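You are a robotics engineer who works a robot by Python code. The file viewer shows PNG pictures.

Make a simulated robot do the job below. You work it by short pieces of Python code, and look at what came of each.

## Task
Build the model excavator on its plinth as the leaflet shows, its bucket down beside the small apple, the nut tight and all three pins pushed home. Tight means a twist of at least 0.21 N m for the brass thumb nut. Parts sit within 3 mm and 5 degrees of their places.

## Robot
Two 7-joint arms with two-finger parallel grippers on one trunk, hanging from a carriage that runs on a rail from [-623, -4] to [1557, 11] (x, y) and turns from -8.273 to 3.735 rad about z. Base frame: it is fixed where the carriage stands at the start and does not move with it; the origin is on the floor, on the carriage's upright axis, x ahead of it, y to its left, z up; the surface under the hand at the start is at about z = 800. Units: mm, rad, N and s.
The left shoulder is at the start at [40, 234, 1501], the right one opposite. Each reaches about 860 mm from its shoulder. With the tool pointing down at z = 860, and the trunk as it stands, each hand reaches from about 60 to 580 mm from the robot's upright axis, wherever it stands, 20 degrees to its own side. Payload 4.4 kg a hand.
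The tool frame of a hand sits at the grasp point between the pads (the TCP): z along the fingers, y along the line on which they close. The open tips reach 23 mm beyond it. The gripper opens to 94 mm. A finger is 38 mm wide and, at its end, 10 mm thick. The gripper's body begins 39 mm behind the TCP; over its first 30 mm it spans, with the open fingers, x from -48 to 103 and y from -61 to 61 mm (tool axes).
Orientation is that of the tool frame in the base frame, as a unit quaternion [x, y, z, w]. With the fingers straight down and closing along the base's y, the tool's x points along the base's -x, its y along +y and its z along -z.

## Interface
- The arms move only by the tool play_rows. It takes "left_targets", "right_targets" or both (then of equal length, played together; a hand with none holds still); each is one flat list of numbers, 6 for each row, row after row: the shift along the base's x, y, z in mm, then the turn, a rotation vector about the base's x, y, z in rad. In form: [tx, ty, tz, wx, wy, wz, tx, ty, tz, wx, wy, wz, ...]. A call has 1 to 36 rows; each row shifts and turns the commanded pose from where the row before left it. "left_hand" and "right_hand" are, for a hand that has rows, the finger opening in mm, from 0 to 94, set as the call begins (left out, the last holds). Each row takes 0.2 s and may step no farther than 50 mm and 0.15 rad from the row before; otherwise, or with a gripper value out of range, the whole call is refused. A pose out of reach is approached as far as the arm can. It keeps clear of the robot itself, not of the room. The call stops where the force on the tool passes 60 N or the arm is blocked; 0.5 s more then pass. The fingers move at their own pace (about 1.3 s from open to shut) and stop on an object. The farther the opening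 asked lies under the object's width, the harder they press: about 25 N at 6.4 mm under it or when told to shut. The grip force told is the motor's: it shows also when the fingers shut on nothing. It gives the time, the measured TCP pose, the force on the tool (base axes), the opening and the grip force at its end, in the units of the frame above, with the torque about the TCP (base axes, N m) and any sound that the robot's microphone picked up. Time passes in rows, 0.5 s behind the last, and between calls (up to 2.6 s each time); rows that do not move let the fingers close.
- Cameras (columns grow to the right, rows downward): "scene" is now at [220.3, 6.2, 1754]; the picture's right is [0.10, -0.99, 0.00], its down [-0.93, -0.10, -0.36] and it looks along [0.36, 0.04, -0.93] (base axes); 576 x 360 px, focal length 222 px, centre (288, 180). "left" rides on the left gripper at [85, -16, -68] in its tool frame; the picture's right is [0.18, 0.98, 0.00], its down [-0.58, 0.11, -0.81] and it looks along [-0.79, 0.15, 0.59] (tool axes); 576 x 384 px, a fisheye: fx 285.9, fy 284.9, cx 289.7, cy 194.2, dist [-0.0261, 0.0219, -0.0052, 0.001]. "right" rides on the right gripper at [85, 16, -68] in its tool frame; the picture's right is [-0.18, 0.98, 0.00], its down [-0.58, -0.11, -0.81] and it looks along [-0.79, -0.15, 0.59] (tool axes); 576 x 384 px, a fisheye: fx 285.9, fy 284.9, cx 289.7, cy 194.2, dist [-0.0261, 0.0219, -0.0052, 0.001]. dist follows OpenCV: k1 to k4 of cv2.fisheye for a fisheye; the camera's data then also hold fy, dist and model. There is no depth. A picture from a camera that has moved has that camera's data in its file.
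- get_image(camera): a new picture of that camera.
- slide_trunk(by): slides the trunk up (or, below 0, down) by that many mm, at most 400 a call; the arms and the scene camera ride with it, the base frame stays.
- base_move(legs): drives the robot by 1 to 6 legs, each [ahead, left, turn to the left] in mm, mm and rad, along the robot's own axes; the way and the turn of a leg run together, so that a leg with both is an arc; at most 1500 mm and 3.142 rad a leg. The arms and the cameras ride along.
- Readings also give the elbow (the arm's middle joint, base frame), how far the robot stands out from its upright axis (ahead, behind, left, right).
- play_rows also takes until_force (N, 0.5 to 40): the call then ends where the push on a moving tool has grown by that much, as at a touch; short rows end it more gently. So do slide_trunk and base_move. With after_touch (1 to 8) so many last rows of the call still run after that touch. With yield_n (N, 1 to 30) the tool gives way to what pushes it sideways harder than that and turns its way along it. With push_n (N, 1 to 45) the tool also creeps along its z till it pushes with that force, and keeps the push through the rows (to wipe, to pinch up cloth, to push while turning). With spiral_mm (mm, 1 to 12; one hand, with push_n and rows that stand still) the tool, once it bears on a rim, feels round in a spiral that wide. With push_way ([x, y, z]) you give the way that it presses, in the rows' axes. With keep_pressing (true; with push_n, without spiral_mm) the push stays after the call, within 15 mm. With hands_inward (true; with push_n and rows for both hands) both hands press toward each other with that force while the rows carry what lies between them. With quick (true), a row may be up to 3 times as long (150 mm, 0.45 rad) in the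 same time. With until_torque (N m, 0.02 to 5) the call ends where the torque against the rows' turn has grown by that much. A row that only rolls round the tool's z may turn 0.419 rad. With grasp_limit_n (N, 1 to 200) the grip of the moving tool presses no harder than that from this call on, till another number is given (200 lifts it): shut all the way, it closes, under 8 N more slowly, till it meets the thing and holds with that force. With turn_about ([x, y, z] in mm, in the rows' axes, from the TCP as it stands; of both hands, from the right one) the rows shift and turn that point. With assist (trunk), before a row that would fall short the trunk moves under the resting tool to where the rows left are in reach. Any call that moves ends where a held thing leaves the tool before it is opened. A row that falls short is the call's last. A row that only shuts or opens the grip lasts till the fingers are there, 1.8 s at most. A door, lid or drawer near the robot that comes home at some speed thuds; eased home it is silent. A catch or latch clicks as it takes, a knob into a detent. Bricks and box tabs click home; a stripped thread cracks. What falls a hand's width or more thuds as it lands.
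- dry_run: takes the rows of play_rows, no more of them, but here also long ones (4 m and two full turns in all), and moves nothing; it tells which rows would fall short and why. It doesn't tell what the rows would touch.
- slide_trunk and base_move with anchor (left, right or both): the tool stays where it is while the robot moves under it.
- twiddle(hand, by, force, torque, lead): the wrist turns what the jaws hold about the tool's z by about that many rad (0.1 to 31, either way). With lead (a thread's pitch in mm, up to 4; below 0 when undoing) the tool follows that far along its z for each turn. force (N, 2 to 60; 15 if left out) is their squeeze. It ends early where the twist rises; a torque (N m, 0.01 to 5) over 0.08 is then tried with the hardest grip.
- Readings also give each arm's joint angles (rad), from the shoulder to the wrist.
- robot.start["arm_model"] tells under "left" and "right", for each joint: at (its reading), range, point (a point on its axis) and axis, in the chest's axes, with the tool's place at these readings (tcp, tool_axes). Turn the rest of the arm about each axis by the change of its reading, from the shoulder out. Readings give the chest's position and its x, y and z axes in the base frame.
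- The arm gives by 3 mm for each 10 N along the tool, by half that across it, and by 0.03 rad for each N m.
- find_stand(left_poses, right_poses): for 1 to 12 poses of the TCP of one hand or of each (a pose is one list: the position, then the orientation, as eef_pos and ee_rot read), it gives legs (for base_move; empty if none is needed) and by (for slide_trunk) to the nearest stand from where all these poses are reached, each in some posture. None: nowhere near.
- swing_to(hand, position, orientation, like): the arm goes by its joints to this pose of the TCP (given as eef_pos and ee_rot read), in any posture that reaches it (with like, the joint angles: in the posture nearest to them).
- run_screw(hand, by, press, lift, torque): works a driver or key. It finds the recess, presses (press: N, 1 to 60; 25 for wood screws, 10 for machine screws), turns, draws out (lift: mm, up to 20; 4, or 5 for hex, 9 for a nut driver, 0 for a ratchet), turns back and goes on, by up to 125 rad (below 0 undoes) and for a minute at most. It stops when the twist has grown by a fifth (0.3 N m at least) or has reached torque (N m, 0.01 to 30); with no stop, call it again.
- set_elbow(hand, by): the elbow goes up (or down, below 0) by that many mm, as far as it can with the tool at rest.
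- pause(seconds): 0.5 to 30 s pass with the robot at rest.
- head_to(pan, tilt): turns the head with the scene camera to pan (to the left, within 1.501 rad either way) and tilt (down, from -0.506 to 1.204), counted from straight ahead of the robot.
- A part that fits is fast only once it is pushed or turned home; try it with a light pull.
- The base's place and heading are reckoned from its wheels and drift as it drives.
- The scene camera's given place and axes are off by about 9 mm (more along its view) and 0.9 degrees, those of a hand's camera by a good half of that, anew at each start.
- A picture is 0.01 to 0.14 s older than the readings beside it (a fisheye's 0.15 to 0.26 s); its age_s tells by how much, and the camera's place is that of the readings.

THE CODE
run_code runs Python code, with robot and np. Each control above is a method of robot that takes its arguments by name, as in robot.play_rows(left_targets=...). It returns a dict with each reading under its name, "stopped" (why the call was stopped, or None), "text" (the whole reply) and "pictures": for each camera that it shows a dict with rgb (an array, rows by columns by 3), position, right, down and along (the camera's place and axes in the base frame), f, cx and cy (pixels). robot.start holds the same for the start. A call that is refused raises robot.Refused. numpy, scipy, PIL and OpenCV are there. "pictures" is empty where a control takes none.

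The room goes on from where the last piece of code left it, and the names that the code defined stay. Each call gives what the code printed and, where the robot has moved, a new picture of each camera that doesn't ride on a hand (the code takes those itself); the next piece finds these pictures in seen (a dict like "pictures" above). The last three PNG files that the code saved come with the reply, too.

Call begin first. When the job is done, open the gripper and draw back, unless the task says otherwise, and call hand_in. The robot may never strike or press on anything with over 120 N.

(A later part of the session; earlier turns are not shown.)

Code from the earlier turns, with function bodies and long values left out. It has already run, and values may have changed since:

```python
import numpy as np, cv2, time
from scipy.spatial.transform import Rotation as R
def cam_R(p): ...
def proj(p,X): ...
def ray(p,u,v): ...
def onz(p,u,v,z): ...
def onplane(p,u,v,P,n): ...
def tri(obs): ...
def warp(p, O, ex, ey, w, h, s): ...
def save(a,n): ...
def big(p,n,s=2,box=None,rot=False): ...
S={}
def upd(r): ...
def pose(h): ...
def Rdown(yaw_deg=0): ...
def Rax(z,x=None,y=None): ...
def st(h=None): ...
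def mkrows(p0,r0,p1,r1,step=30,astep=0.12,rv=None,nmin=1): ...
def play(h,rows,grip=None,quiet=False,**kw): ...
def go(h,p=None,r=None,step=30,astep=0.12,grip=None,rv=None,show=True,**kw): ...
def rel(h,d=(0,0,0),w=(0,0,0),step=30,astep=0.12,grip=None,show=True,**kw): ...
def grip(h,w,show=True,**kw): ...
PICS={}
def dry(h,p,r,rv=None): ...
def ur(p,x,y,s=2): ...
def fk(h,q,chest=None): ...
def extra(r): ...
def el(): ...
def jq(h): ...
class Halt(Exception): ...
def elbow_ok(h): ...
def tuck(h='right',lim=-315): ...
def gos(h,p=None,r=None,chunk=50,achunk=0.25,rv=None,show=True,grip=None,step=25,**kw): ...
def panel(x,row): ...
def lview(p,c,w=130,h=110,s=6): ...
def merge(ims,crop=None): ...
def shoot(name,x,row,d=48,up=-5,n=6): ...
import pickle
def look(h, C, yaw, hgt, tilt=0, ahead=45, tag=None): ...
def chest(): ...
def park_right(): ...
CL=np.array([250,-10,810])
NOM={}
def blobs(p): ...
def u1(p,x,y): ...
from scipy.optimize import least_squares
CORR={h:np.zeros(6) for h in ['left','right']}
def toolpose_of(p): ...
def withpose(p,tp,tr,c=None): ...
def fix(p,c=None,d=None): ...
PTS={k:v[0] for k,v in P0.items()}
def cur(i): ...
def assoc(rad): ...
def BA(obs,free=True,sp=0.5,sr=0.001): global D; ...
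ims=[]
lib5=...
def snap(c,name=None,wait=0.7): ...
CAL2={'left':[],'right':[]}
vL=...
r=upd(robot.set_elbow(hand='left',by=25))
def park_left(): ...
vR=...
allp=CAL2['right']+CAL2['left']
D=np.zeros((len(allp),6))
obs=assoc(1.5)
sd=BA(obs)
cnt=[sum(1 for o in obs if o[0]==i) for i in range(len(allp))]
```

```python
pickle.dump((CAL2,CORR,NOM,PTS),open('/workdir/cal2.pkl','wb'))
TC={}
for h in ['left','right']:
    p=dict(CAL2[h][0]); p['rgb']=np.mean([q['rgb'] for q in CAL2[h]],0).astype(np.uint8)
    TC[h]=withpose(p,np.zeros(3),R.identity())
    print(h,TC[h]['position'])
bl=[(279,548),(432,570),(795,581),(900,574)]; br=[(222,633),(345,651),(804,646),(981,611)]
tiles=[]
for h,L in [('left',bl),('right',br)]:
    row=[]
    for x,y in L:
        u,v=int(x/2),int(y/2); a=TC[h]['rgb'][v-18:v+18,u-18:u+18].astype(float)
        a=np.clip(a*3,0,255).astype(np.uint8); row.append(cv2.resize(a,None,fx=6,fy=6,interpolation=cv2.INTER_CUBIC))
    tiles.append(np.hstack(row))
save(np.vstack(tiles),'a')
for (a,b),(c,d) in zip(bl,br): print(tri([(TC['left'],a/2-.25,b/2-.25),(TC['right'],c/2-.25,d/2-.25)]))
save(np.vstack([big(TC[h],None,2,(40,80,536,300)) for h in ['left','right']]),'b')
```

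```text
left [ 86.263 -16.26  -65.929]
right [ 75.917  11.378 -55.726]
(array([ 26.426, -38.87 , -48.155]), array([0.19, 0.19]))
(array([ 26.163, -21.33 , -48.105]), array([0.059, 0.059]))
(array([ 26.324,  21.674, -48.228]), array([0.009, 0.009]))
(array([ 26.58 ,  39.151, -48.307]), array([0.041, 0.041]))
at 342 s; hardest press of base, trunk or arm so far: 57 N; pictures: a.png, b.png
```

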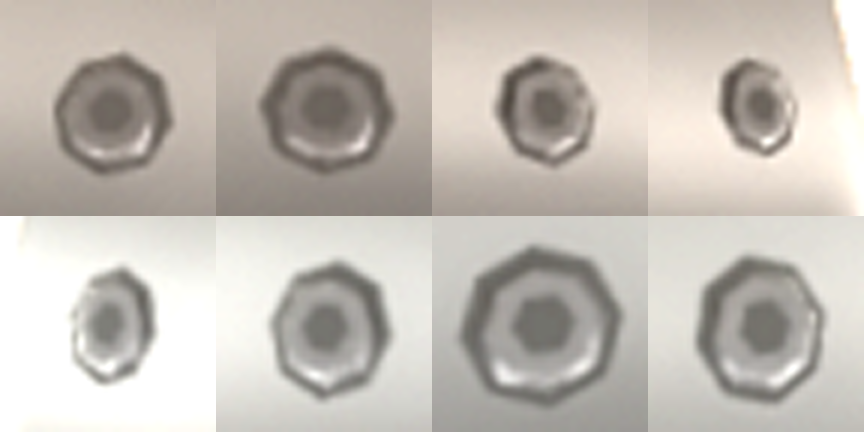

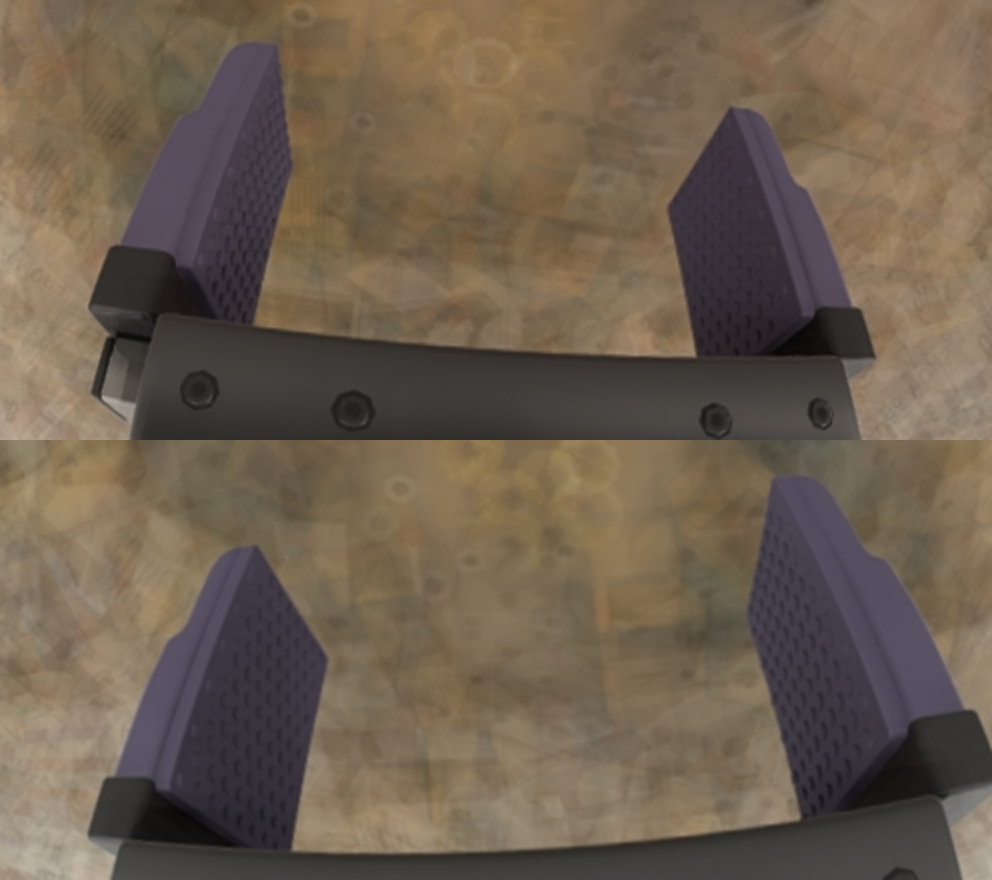

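```python
for h,L in [('left',[(275,44,-1),(292,165,-1),(733,107,1),(668,208,1),(812,318,1)]),('right',[(256,546-440,-1),(328,660-440,-1),(772,478-440,1),(747,618-440,1),(165,790-440,-1)])]:
    for x,y,s in L: print(h,onplane(TC[h],40+x/2-.25,80+y/2-.25,[0,47*s,0],[0,1,0]).round(1))
lib6=r'''
def shot(h,name=None):
    p=snap(h); q=fix(p); q['raw']=p; q['w']=p['w']
    if name: PICS[name]=q
    return q
def grid(im,O,ex,ey,s,step=10,lab=(0,1),alpha=0.35):
    # O: coords (a,b) at pixel 0,0 ; ex,ey: +-1 direction of coords along columns/rows
    im=np.ascontiguousarray(im).copy(); H,W=im.shape[:2]; ov=im.copy(); T=[]
    a0,b0=O
    for a in np.arange(np.ceil(min(a0,a0+ex*W/s)/step)*step,max(a0,a0+ex*W/s),step):
        i=int(round((a-a0)*ex*s)); cv2.line(ov,(i,0),(i,H),(0,255,255),1); T.append(('%g'%a,(i+2,11)))
    for b in np.arange(np.ceil(min(b0,b0+ey*H/s)/step)*step,max(b0,b0+ey*H/s),step):
        j=int(round((b-b0)*ey*s)); cv2.line(ov,(0,j),(W,j),(0,255,255),1); T.append(('%g'%b,(1,j-2)))
    im=cv2.addWeighted(ov,alpha,im,1-alpha,0)
    for t,xy in T:
        cv2.putText(im,t,xy,cv2.FONT_HERSHEY_SIMPLEX,0.38,(0,0,0),3,cv2.LINE_AA); cv2.putText(im,t,xy,cv2.FONT_HERSHEY_SIMPLEX,0.38,(255,255,0),1,cv2.LINE_AA)
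    return im
def gam(im,g):
    return im if g==1 else (255*(im/255.)**g).astype(np.uint8)
def top(p,cx,cy,z,w,h,s=5,step=10,g=1,alpha=0.3):
    # seen from above: x to the right, y up
    im=warp(p,[cx-w/2,cy+h/2,z],[1,0,0],[0,-1,0],w,h,s)
    return grid(gam(im,g),(cx-w/2,cy+h/2),1,-1,s,step,alpha=alpha) if step else gam(im,g)
def draw(p,lines,s=3,box=None,g=1,rot=True,col=(0,255,0)):
    if box is None:
        uv=proj(p,np.vstack([np.asarray(l,float).reshape(-1,3) for l in lines])); lo=uv.min(0)-15; hi=uv.max(0)+15
        box=(int(max(0,lo[0])),int(max(0,lo[1])),int(min(576,hi[0])),int(min(384,hi[1])))
    im=np.ascontiguousarray(gam(big(p,None,s,box),g))
    for l in lines:
        l=np.asarray(l,float).reshape(-1,3)
        if len(l)>1: l=np.vstack([np.linspace(l[i],l[i+1],8) for i in range(len(l)-1)])
        uv=(proj(p,l)-np.array(box[:2])+0.5)*s-0.5
        if len(l)==1: cv2.drawMarker(im,tuple(np.round(uv[0]).astype(int)),(255,0,255),cv2.MARKER_CROSS,9,1)
        else: cv2.polylines(im,[np.round(uv*16).astype(np.int32)],False,col,1,cv2.LINE_AA,4)
    return im[::-1,::-1] if rot else im
def circ(c,r,n=(0,0,1)):
    n=np.asarray(n,float); n=n/np.linalg.norm(n); a=np.cross(n,[1,0,0] if abs(n[0])<0.9 else [0,1,0]); a/=np.linalg.norm(a); b=np.cross(n,a)
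    t=np.linspace(0,2*np.pi,25)[:,None]; return np.asarray(c,float)+r*(np.cos(t)*a+np.sin(t)*b)
def rect(c,yaw,a,b):
    M=R.from_euler('z',yaw,degrees=True); return np.asarray(c,float)+M.apply(np.array([[a,b,0],[-a,b,0],[-a,-b,0],[a,-b,0],[a,b,0]])/2)
def box3(c,yaw,a,b,z0,z1):
    A=rect([c[0],c[1],z0],yaw,a,b); B=rect([c[0],c[1],z1],yaw,a,b); return [A,B]+[np.array([A[i],B[i]]) for i in range(4)]
def tile(ims,n):
    H=max(i.shape[0] for i in ims); W=max(i.shape[1] for i in ims)
    ims=[np.pad(i,((0,H-i.shape[0]+2),(0,W-i.shape[1]+2),(0,0))) for i in ims]
    while len(ims)%n: ims.append(np.zeros_like(ims[0]))
    return np.vstack([np.hstack(ims[i:i+n]) for i in range(0,len(ims),n)])
def U(p,x,y,s=2):
    # pixel of the picture shown turned by 180 degrees at scale s
    return (p,575.5-(x+0.5)/s,383.5-(y+0.5)/s)
def view(h,C,yaw,hg,tl=0,ahead=30,name=None):
    T,Rt=look(h,C,yaw,hg,tl,ahead); gos(h,T,Rt,show=False); return shot(h,name)
'''
open('/workdir/lib6.py','w').write(lib6); exec(lib6)
gos('right',[280,-100,1020],Rdown(90),show=False); gos('right',None,Rdown(0),show=False)
park_right()
r=upd(robot.base_move(legs=[[100,0,0]])); print(extra(r))
r=upd(robot.slide_trunk(by=-20)); print(extra(r)); el(); st()
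Cp=np.array([470,70,816])
a=view('left',Cp,0,130,10,ahead=50,name='pl0'); big(a,'a',2,rot=True)
b=view('left',Cp,-90,115,15,name='pl1'); big(b,'b',2,rot=True)
st('left'); el(); jq('left')
```

```text
left [ 20.2 -47.   20.5]
left [-16.5 -47.   21.8]
left [20.2 47.  20.4]
left [-16.5  47.   20.9]
left [ 21.8  47.  -30.6]
right [ 18.6 -47.   21.7]
right [-17.8 -47.   21.5]
right [19.6 47.  20.8]
right [-16.   47.   19.9]
right [ 19.5 -47.  -29.2]
R p [ 329.7 -289.  1192.5] x [-0.864  0.002 -0.504] z [ 0.504 -0.007 -0.864] F [0.5, 0.1, -0.1] T [0.0, 0.0, -0.04] w 94.2 g 0.0
   elbows L [88.0, 542.7, 1414.5] R [-60.1, -305.7, 1225.9] chest [-72.3, -1.1, 1591.9] base [-73.3, -1.2, -0.004]


   elbows L [190.3, 543.5, 1394.1] R [39.3, -305.8, 1205.5] chest [29.1, 0.6, 1572.5] base [29.3, 0.1, -0.005]
L p [ 359.2  331.3 1050.5] x [-1.     0.006 -0.002] z [ 0.002 -0.    -1.   ] F [-0.7, 0.0, -1.1] T [0.03, 0.01, 0.02] w 93.9 g 0.1
R p [ 429.4 -288.9 1172.8] x [-0.863  0.006 -0.506] z [ 0.506 -0.008 -0.863] F [-0.6, -0.1, 0.4] T [0.02, -0.03, -0.03] w 94.2 g 0.1
L p [469.4  68.7 934.1] x [0.001 0.967 0.254] z [ 0.002  0.254 -0.967] F [0.6, -0.5, -0.3] T [-0.02, 0.02, 0.0] w 93.9 g 0.1
   elbows L [330.5, 236.6, 1301.7] R [40.5, -307.3, 1204.9] chest [28.4, 0.7, 1571.9] base [29.3, 0.1, -0.005]
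   q left [0.789, 0.087, -1.792, 0.894, 0.897, -1.148, -0.415]
at 376 s; hardest press of base, trunk or arm so far: 57 N; pictures: scene, a.png, b.png
```

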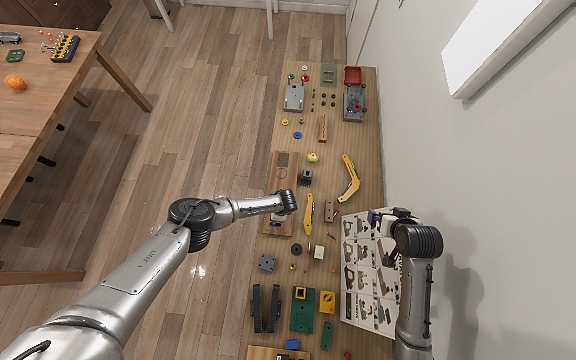

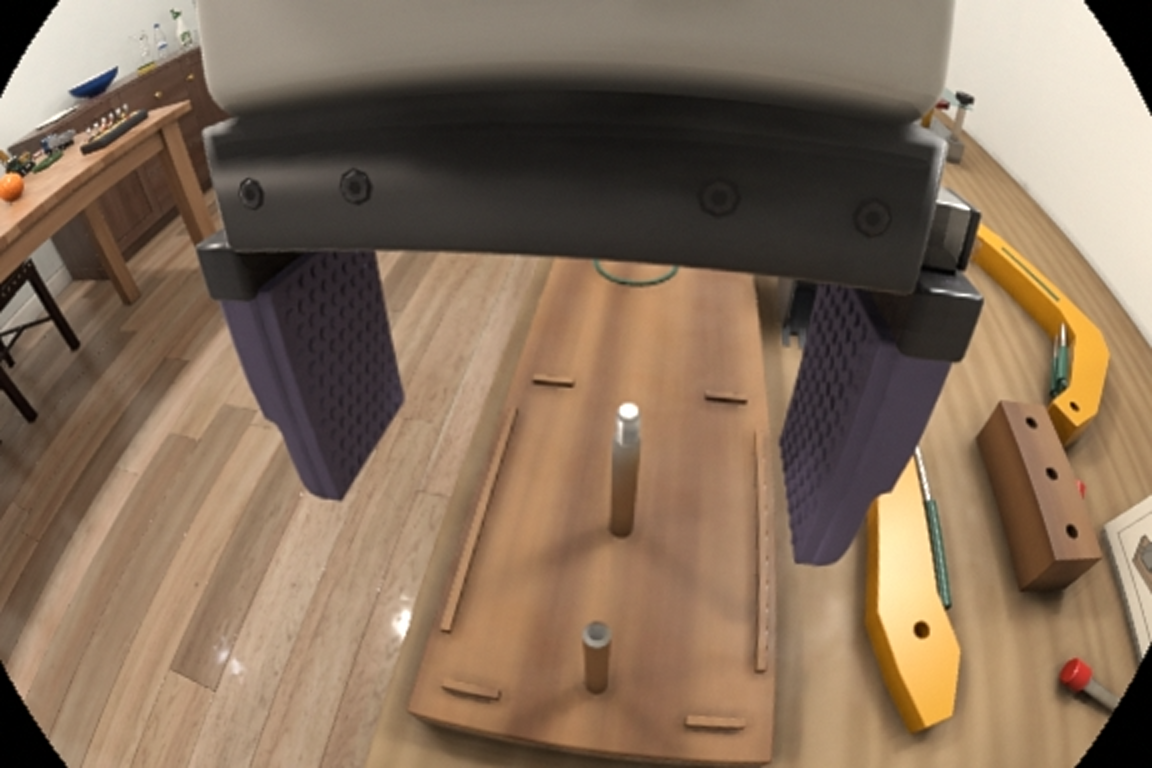

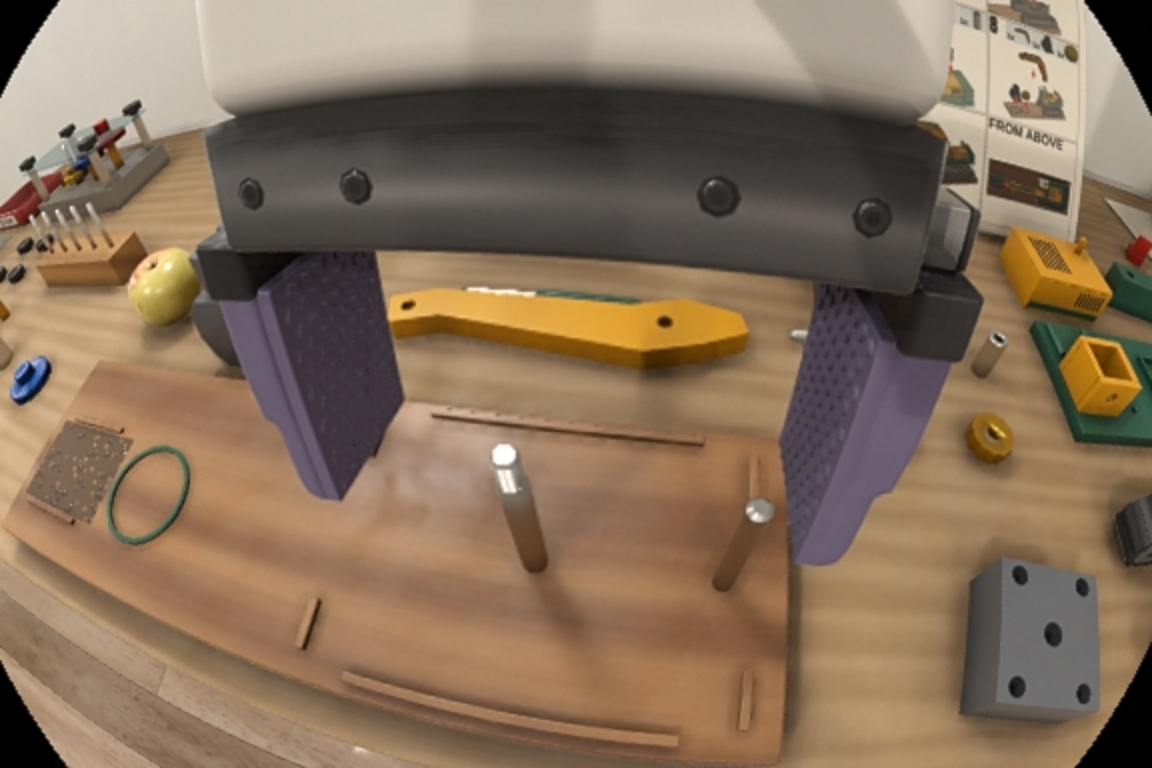

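```python
def T2(*o):
    X,e=tri(o); return np.r_[X.round(1),e.max().round(2)]
print('stud top',T2(U(a,628,411),U(b,504,455)))
print('rear top',T2(U(a,597,633),U(b,759,510)))
print('stud foot',T2(U(a,621,529),U(b,537,565)))
print('rear foot',T2(U(a,596,684),U(b,722,584)))
print('stick hole',T2(U(a,921,629),U(b,665,321)), PTS['stick'])
print('corner RL',T2(U(a,409,711),U(b,779,766)))
print('stop FL in',T2(U(a,574,381),U(b,315,598)))
print('stop FL out',T2(U(a,533,378),U(b,301,646)))
print('stop RL in',T2(U(a,500,692),U(b,748,673)))
print('stop RL out',T2(U(a,443,683),U(b,743,729)))
print('stop RR in',T2(U(a,687,720),U(b,756,498)))
print('rail L rear',T2(U(a,446,628),U(b,678,741)))
print('rail L front',T2(U(a,514,407),U(b,343,677)))
print('rail R rear',T2(U(a,762,668),U(b,703,437)))
print('rail R front',T2(U(a,757,427),U(b,431,411)))
save(np.vstack([top(q,485,70,818,220,140,5) for q in (a,b)]),'a')
```

```text
stud top [489.4  63.1 897.2   0.1]
rear top [420.8   62.7  881.5    0.15]
stud foot [489.3   63.3  821.     0.53]
rear foot [420.6   63.   821.5    0.07]
stick hole [451.4  -71.7  818.6    0.08] [450.709 -74.828 815.523]
corner RL [395.2  129.3  820.3    0.29]
stop FL in [569.6   96.9  825.3    0.21]
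stop FL out [567.   117.5  827.5    0.07]
stop RL in [410.1   96.6  825.2    0.47]
stop RL out [409.4  117.3  825.1    0.63]
stop RR in [409.4   28.8  827.1    0.19]
rail L rear [431.   122.5  825.9    0.01]
rail L front [548.1  123.3  824.9    0.15]
rail R rear [431.5    2.6  827.     0.26]
rail R front [548.     4.6  828.2    0.47]
at 376 s; hardest press of base, trunk or arm so far: 57 N; pictures: a.png
```

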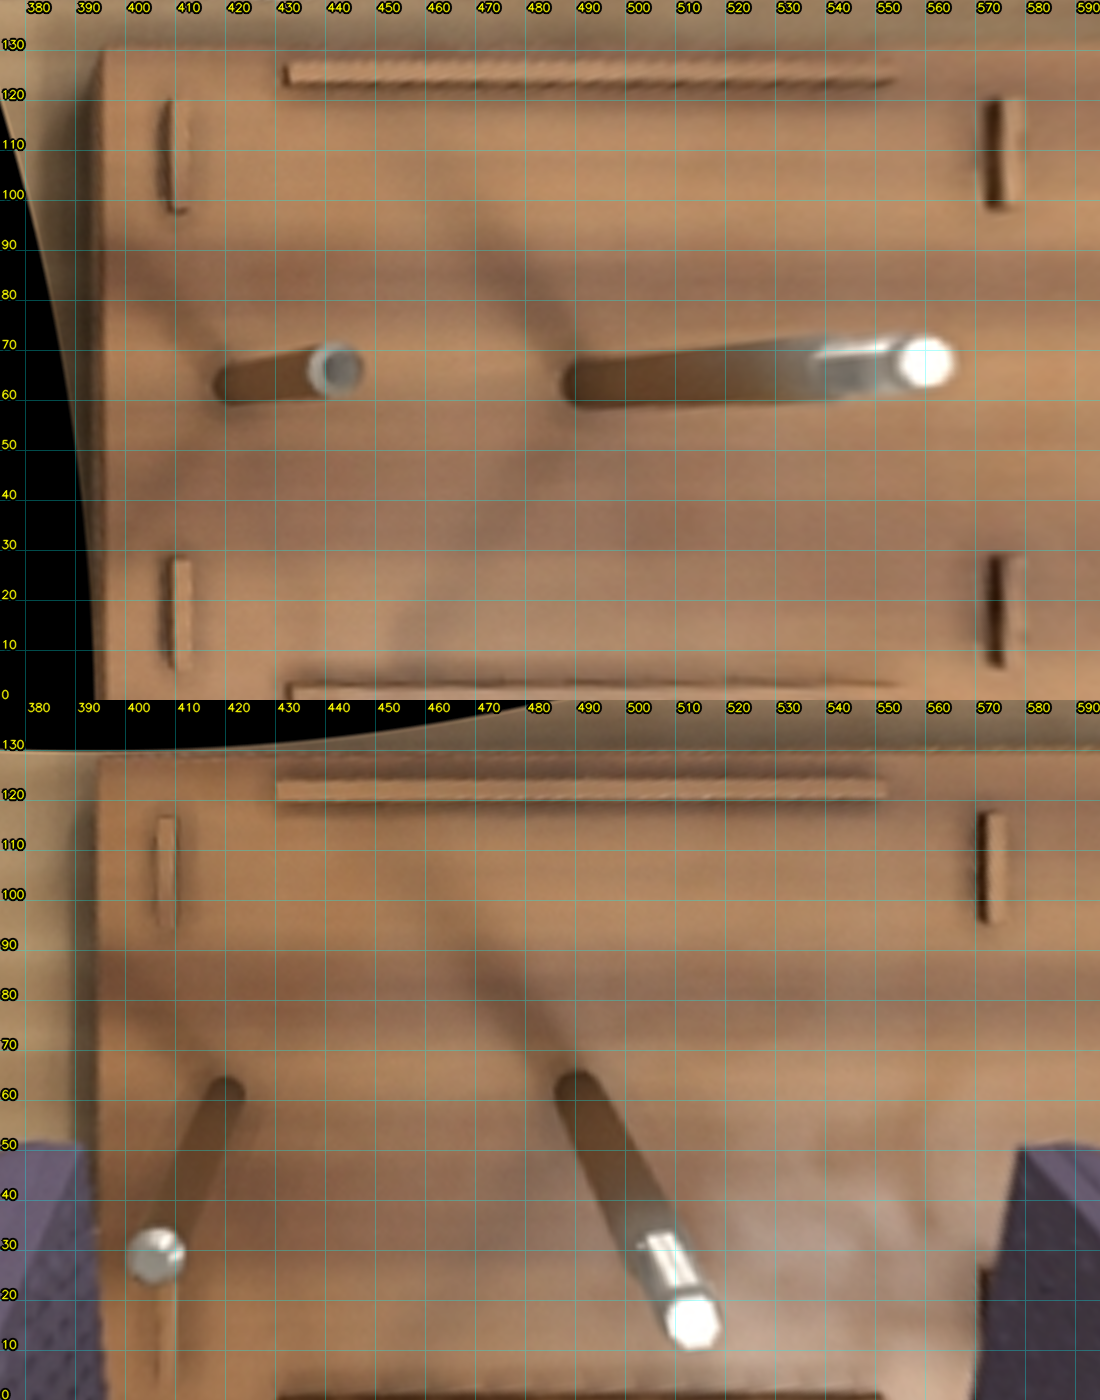

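```python
gos('left',[430,100,960],Rdown(-90),show=False)
c=view('left',[276,86,828],-90,100,20,name='body0')
Ct=np.array([100,80,830])
d=view('left',Ct+[0,20,0],-90,110,0,ahead=70,name='tr0'); big(d,'a',2,rot=True)
e=view('left',Ct,-90,110,30,ahead=20,name='tr1'); big(e,'b',2,rot=True)
f=view('left',Ct,-170,120,20,ahead=30,name='tr2'); big(f,'c',2,rot=True)
st('left'); el(); jq('left')
```

```text
L p [ 86.4  77.  953.1] x [0.924 0.167 0.344] z [ 0.338  0.064 -0.939] F [0.4, 0.5, -0.4] T [-0.01, -0.02, 0.01] w 93.9 g 0.1
   elbows L [200.0, 314.7, 1228.1] R [42.7, -309.0, 1204.5] chest [28.9, 1.0, 1572.7] base [29.3, 0.1, -0.005]
   q left [0.424, 0.284, -2.253, 1.752, -0.075, -1.531, -0.738]
at 396 s; hardest press of base, trunk or arm so far: 57 N; pictures: scene, a.png, b.png, c.png
```

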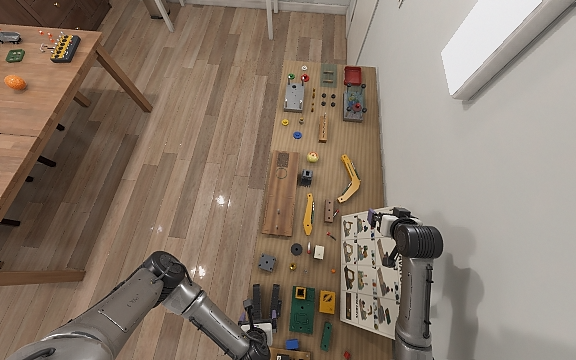

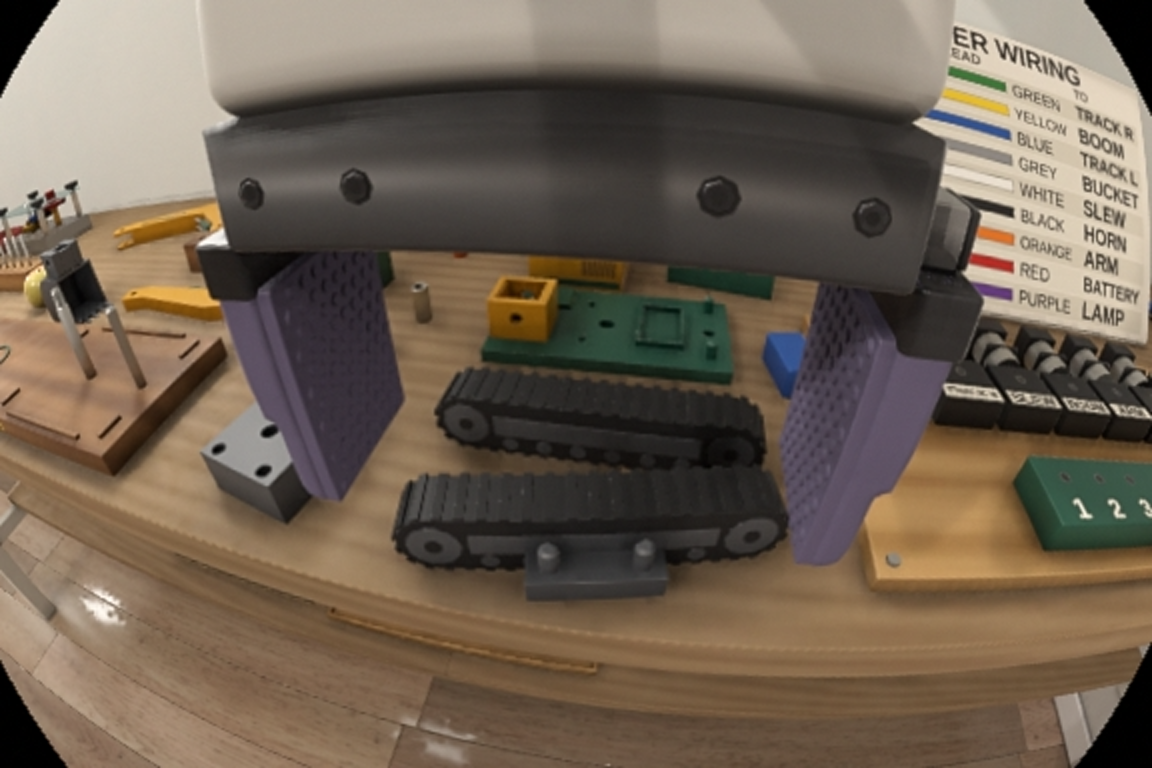

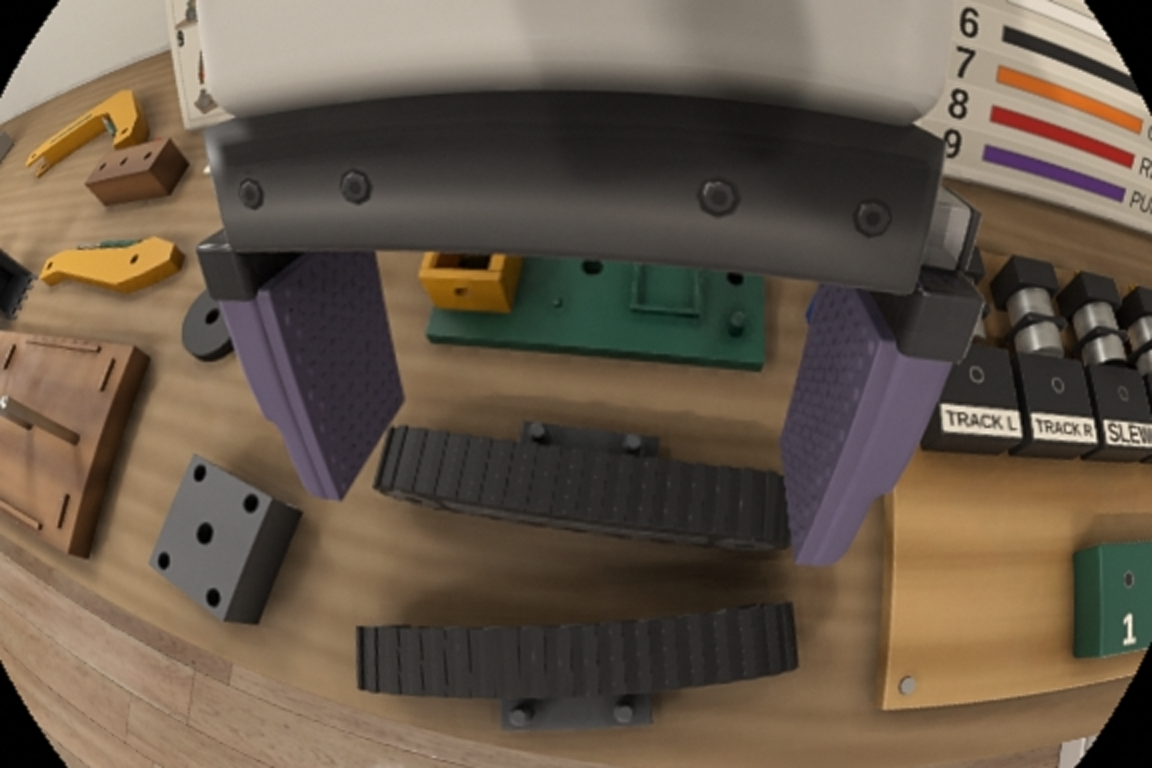

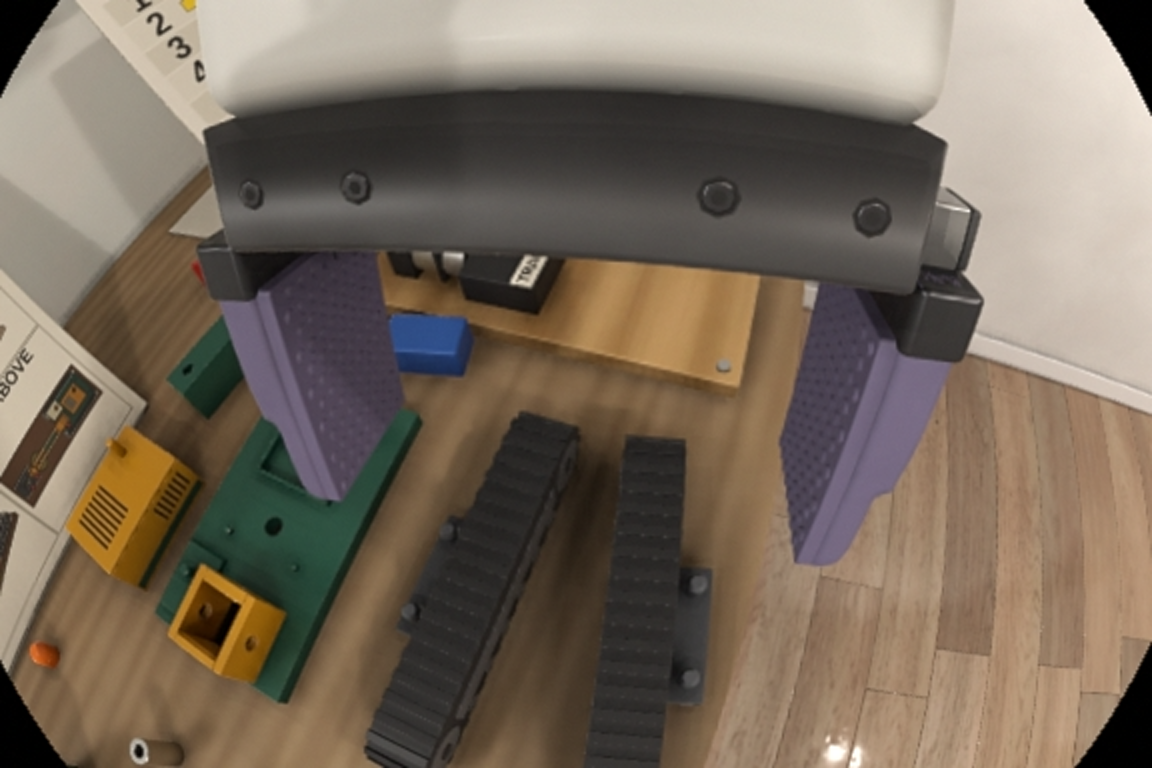

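```python
print('A peg f',T2(U(d,548,550),U(e,518,718),U(f,691,679)))
print('A peg r',T2(U(d,645,546),U(e,624,713),U(f,699,583)))
print('B peg f',T2(U(e,537,431),U(f,409,610)))
print('B peg r',T2(U(e,634,442),U(f,446,531)))
print('A shelf f',T2(U(d,526,586),U(e,501,728),U(f,702,703)))
print('A shelf r',T2(U(d,667,581),U(e,652,721),U(f,712,569)))
def hole_obs(q,X,rad=6):
    if 'blobs' not in q: q['blobs']=blobs(q)
    uv=proj(q,X); dd=np.linalg.norm(q['blobs'][:,:2]-uv,axis=1); j=dd.argmin()
    return (q,)+tuple(q['blobs'][j,:2]) if dd[j]<rad else None
for k in ['bc','b0','b1','b2','b3','dc','stick','ring']:
    o=[hole_obs(q,PTS[k]) for q in (a,b,c,d,e,f)]; o=[x for x in o if x]
    if len(o)>1: X,er=tri(o); print(k,len(o),(X-PTS[k]).round(1),er.round(1))
save(np.vstack([top(q,100,85,838,200,130,5,g=0.6) for q in (e,f)]),'a')
```

```text
A peg f [118.2  126.1  826.     0.44]
A peg r [ 81.1  118.1  826.3    0.68]
B peg f [129.3   15.3  827.5    0.01]
B peg r [ 91.5  13.8 822.9   0.1]
A shelf f [125.8  134.8  811.3    1.06]
A shelf r [ 69.7  122.9  810.6    0.91]
bc 4 [ 0.1  0.5 -1.3] [0.5 0.6 0.4 0.3]
b0 4 [ 0.1  0.5 -1.3] [0.5 0.5 0.2 0.4]
b1 3 [ 0.1  0.3 -1.2] [0.4 0.5 0.3]
b2 4 [-0.1  0.6 -1.4] [0.5 0.5 0.2 0.4]
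b3 3 [-0.1  0.4 -1.2] [0.5 0.5 0.3]
dc 3 [-1.   0.3 -1.3] [0.2 0.3 0.1]
stick 3 [ 1.3  0.4 -0.5] [0.8 0.4 0.5]
ring 2 [-0.3  0.3 -0.3] [0.3 0.3]
at 396 s; hardest press of base, trunk or arm so far: 57 N; pictures: a.png
```

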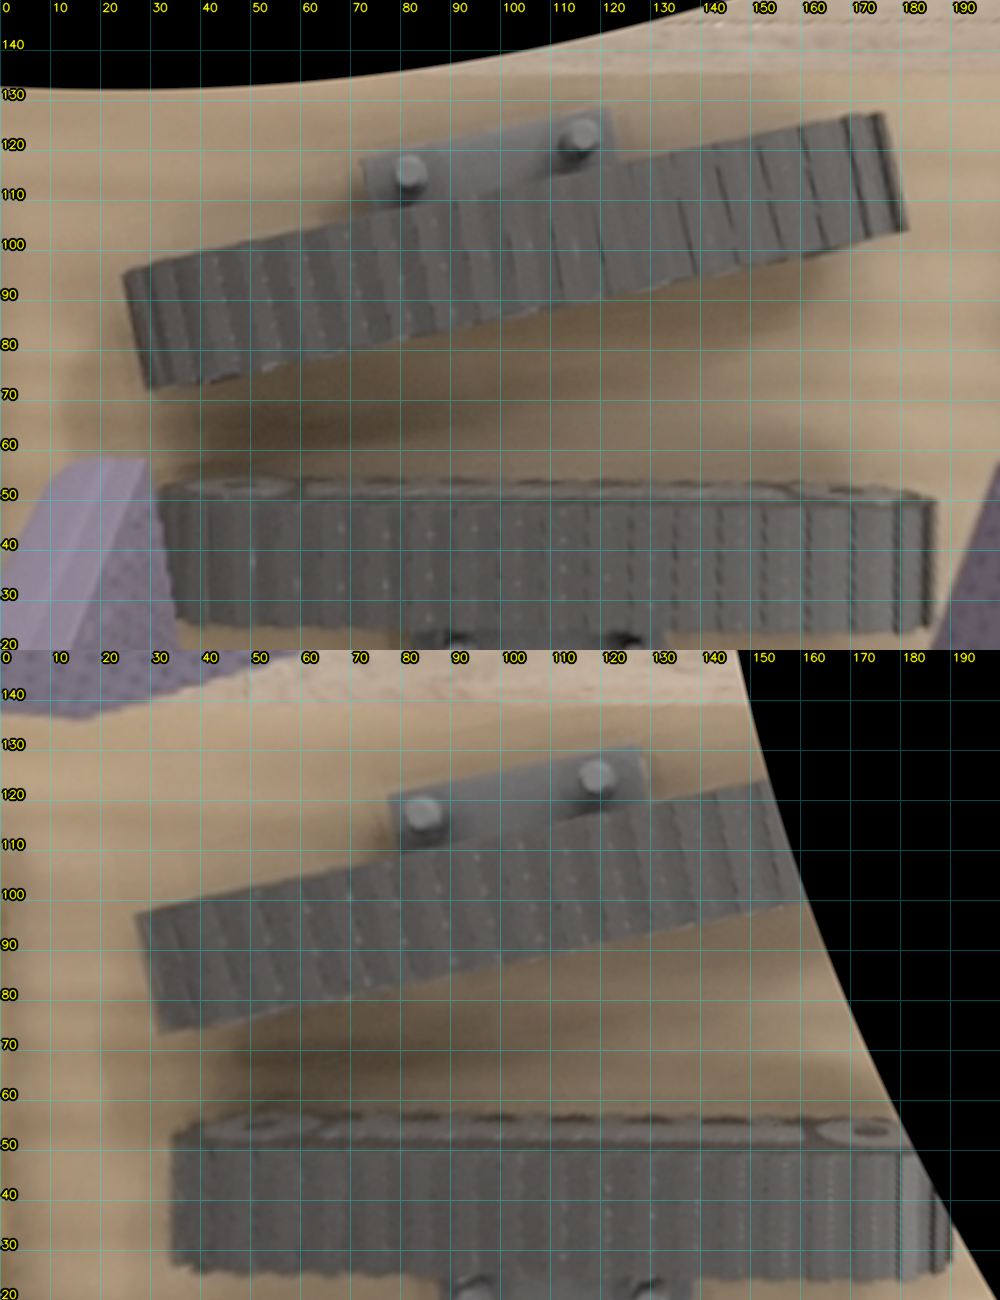

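```python
def pnp_t(q,keys,rad=6):
    # translation of the hand that best fits known holes (orientation as read)
    o=[(k,hole_obs(q,PTS[k],rad)) for k in keys]; o=[(k,x) for k,x in o if x]
    def f(t):
        qq=dict(q); qq['position']=q['position']+t
        return np.concatenate([proj(qq,PTS[k])-np.array(x[1:]) for k,x in o])
    s=least_squares(f,np.zeros(3)); return s.x,len(o),np.abs(s.fun).max()
gos('left',[200,100,950],Rdown(-90),show=False)
gos('left',[290,70,900],Rdown(-90),show=False)
cum=np.zeros(3); BK=['bc','b0','b1','b2','b3','ring','exh']
for dv in [(0,0,0),(1,0,0),(1,0,0),(-1,0,0),(-1,0,0),(0,1,0),(0,1,0),(0,-1,0),(0,-1,0),(0,0,-10),(0,0,10),(10,0,0),(-10,0,0),(0,0,0),(.3,0,0),(.3,0,0),(.3,0,0)]:
    rel('left',dv,show=False); cum+=dv
    q=shot('left'); t,n,er=pnp_t(q,BK)
    print(dv,'read',(q['raw']['tp']-cum).round(1),'fused',(q['tp']-cum).round(1),'seen',(q['tp']+t-cum).round(2),n,er.round(1),(1000*(q['tr']*Rdown(-90).inv()).as_rotvec()).round(1))
```

```text
(0, 0, 0) read [289.8  68.7 900.7] fused [289.8  69.5 900.8] seen [290.1   68.63 902.04] 6 0.4 [ 9.6 -3.  -2.3]
(1, 0, 0) read [290.6  69.4 901.1] fused [290.5  68.7 900.7] seen [290.05  68.7  902.14] 6 0.4 [10.4 -4.  -2.6]
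(1, 0, 0) read [291.2  70.1 899.9] fused [290.9  69.8 900.5] seen [290.11  68.7  901.1 ] 6 0.3 [10.4 -3.6 -1.9]
(-1, 0, 0) read [291.4  69.6 901. ] fused [290.6  69.2 900.2] seen [290.08  68.66 900.9 ] 6 0.3 [ 9.9 -3.5 -1.8]
(-1, 0, 0) read [289.8  69.5 898.8] fused [289.6  68.8 899.3] seen [290.11  68.6  900.81] 6 0.3 [ 9.7 -3.1 -2.2]
(0, 1, 0) read [290.6  69.5 900.2] fused [290.2  68.8 899.5] seen [289.93  68.51 900.66] 6 0.2 [ 9.5 -3.8 -3. ]
(0, 1, 0) read [289.8  69.9 899.9] fused [290.1  69.2 900. ] seen [289.82  68.5  900.63] 7 0.4 [ 9.9 -3.9 -2.4]
(0, -1, 0) read [290.5  68.9 899.3] fused [290.1  68.4 899.5] seen [289.98  68.18 900.62] 6 0.3 [ 9.7 -3.5 -1.6]
(0, -1, 0) read [290.2  68.8 900.9] fused [290.1  68.5 900.2] seen [290.11  68.33 900.71] 6 0.4 [ 9.2 -2.9 -2.4]
(0, 0, -10) read [288.7  67.8 900.1] fused [289.1  68.3 900.6] seen [288.93  68.11 900.64] 5 0.2 [10.1 -3.7 -1.4]
(0, 0, 10) read [289.2  68.7 899.8] fused [289.4  68.7 900.4] seen [289.5   68.41 900.7 ] 6 0.3 [ 9.2 -4.8 -2.8]
(10, 0, 0) read [289.8  69.4 900.7] fused [289.2  69.2 899.9] seen [288.98  69.18 900.84] 6 0.4 [10.  -3.7 -1.4]
(-10, 0, 0) read [289.8  68.8 901.2] fused [290.   68.7 901. ] seen [289.34  68.71 901.75] 6 0.2 [10.4 -2.6 -2.4]
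(0, 0, 0) read [289.9  68.7 901.2] fused [290.1  68.6 901. ] seen [289.41  68.65 901.75] 6 0.3 [10.3 -2.6 -2.5]
(0.3, 0, 0) read [289.6  68.8 901.2] fused [289.8  68.7 901. ] seen [289.1   68.68 901.73] 6 0.3 [10.4 -2.6 -2.5]
(0.3, 0, 0) read [289.2  70.4 901.6] fused [289.   69.7 901.3] seen [289.73  68.77 901.73] 6 0.3 [10.3 -3.8 -0.4]
(0.3, 0, 0) read [288.9  70.5 901.6] fused [288.7  69.7 901.3] seen [289.39  68.8  901.73] 6 0.3 [10.3 -3.7 -0.4]
at 423 s; hardest press of base, trunk or arm so far: 57 N; pictures: scene
```

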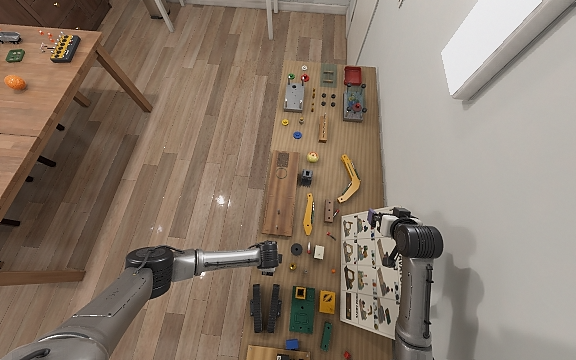

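```python
lib7=r'''
def fine(h,p,r,tol=0.6,atol=0.003,n=3,show=True):
    p=np.asarray(p,float)
    for i in range(n+1):
        q=shot(h); d=p-q['tp']; w=(r*q['tr'].inv()).as_rotvec()
        if (np.abs(d).max()<tol and np.linalg.norm(w)<atol) or i==n: break
        if np.linalg.norm(d)>12: raise Halt('fine: too far')
        res=rel(h,d*0.85,w,show=False)
        if res['stopped']: raise Halt('fine stopped')
    if show: print('  fine',i,'off',(-d).round(1),(-w*1000).round(1),'F',S[h+'_force'])
    return q
def hole_obs(q,X,rad=6):
    if 'blobs' not in q: q['blobs']=blobs(q)
    uv=proj(q,X); dd=np.linalg.norm(q['blobs'][:,:2]-uv,axis=1); j=dd.argmin()
    return (q,)+tuple(q['blobs'][j,:2]) if dd[j]<rad else None
def T2(*o):
    X,e=tri(o); return np.r_[X.round(1),e.max().round(2)]
def force(h,t=0.8):
    upd(robot.pause(seconds=t)); return np.array(S[h+'_force']),np.array(S[h+'_torque'])
'''
open('/workdir/lib6.py','a').write(lib7); exec(lib7)
gos('left',[330,80,960],Rdown(-90),show=False)
g1=view('left',[480,63,820],-90,135,0,ahead=40)
g2=view('left',[480,63,820],-175,135,0,ahead=40)
g3=view('left',[470,63,820],-175,135,0,ahead=-10)
g4=view('left',[490,63,820],0,135,0,ahead=10)
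PV=[a,b,g1,g2,g3,g4]
save(tile([top(q,489,63,897,24,24,10,5) for q in PV]+[top(q,421,63,881,24,24,10,5) for q in PV],6),'a')
save(np.vstack([top(q,489,63,825,200,136,5,10) for q in (g2,g4)]),'b')
```

```text
at 450 s; hardest press of base, trunk or arm so far: 57 N; pictures: scene, a.png, b.png
```

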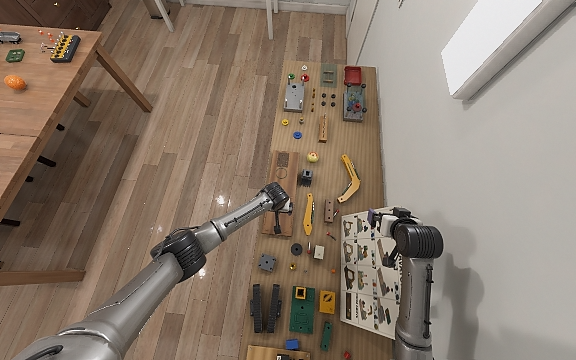

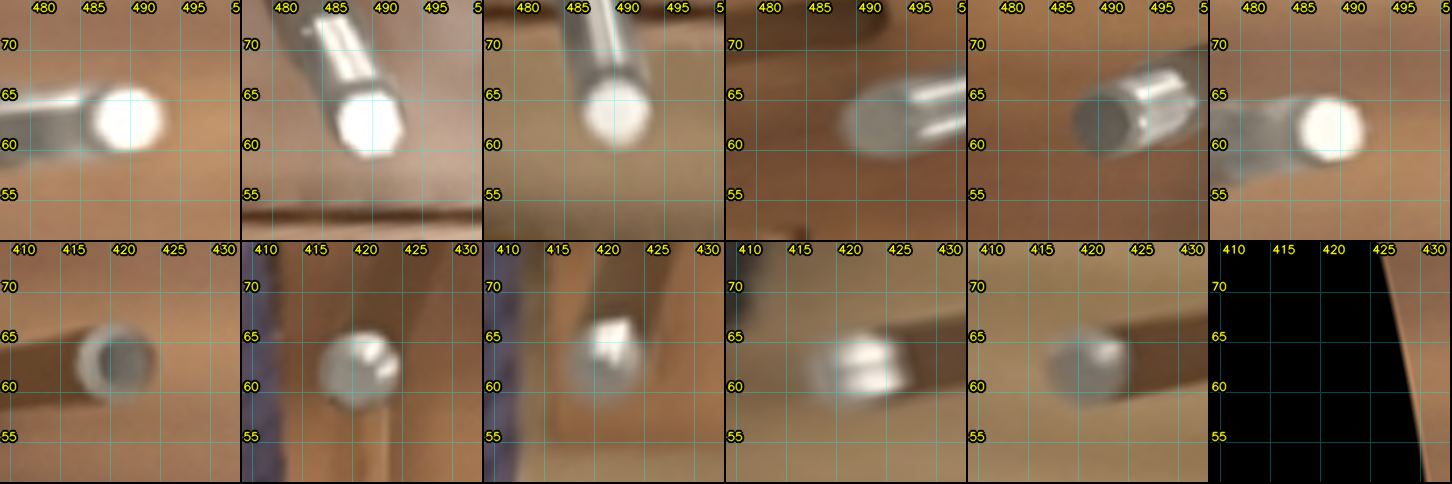

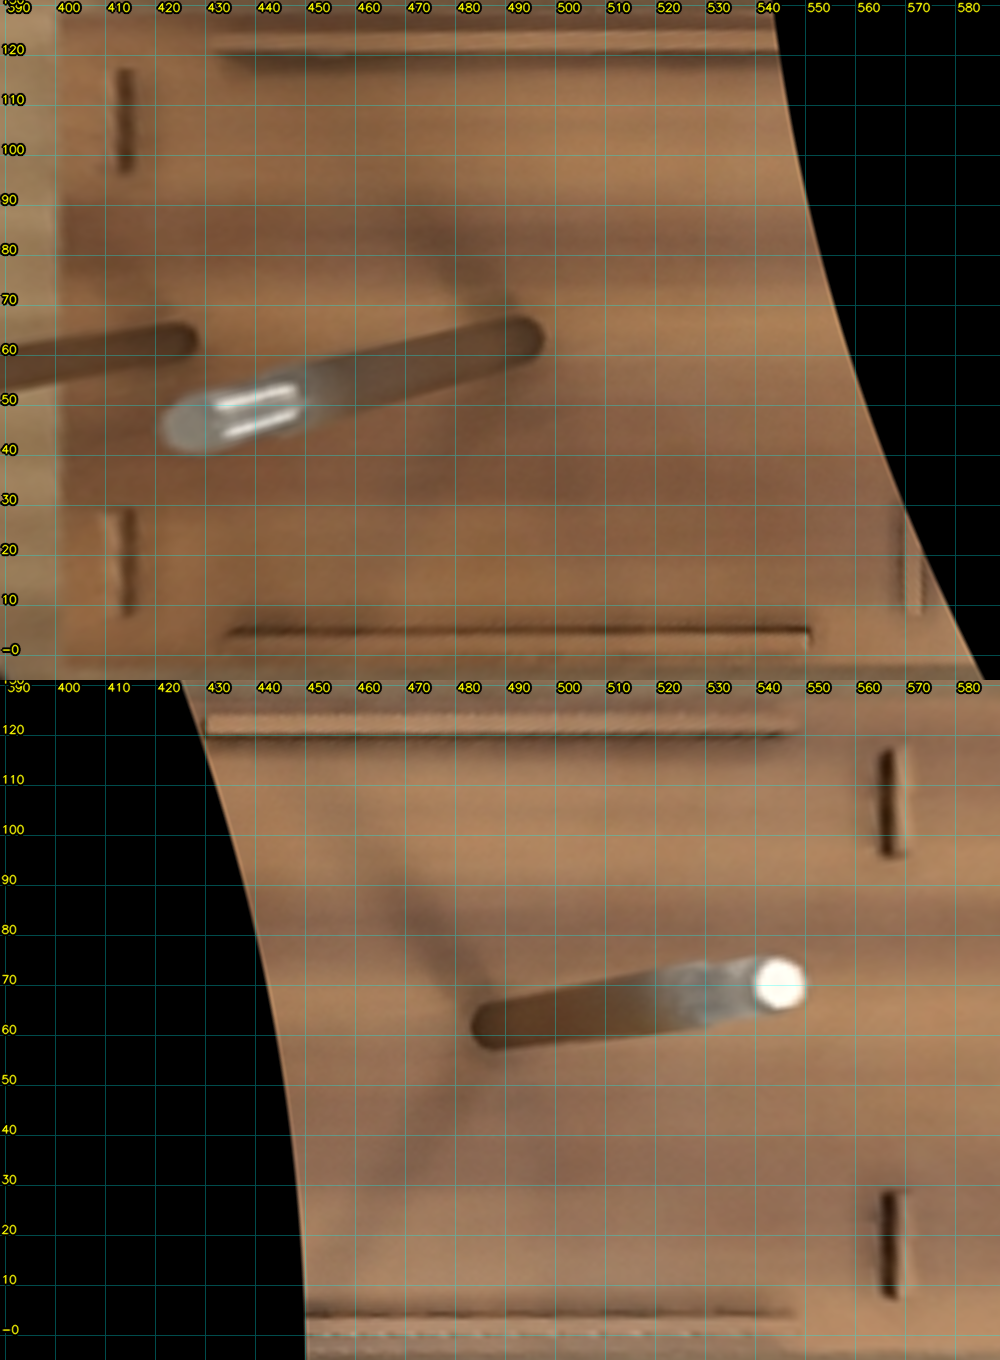

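```python
ST=np.array([490.1,62.8]); ZP=820.0
def u2(a): a=np.radians(a); return np.array([np.cos(a),np.sin(a),0.])
yawA=12.1; cA=np.array([103.5,102.0,0])
gos('left',[380,100,960],Rdown(5),show=False)
G=cA+51*u2(yawA)
gos('left',G+[0,0,930],Rdown(yawA),grip=52); jq('left')
gos('left',G+[0,0,885],show=False)
q=fine('left',G+[0,0,885],Rdown(yawA))
big(q,'a',2,rot=True)
save(np.vstack([top(q,135,110,z,110,60,8,10,g=0.6) for z in (826,835)]),'b')
```

```text
L p [151.9 112.7 929.8] x [-0.977 -0.211 -0.005] z [ 0.007 -0.007 -1.   ] F [-0.1, -0.6, 0.0] T [0.03, 0.0, 0.0] w 52.3 g 0.0
   elbows L [35.3, 385.6, 1230.5] R [39.8, -303.4, 1207.0] chest [27.9, 0.3, 1573.3] base [29.3, 0.0, -0.005]
   q left [-0.14, 0.492, -1.145, 1.737, 0.068, -1.222, 1.389]
  fine 3 off [0.6 0.5 0.1] [ 1.5  4.3 -0.5] F [0.7, -0.7, 0.9]
at 462 s; hardest press of base, trunk or arm so far: 57 N; pictures: scene, a.png, b.png
```

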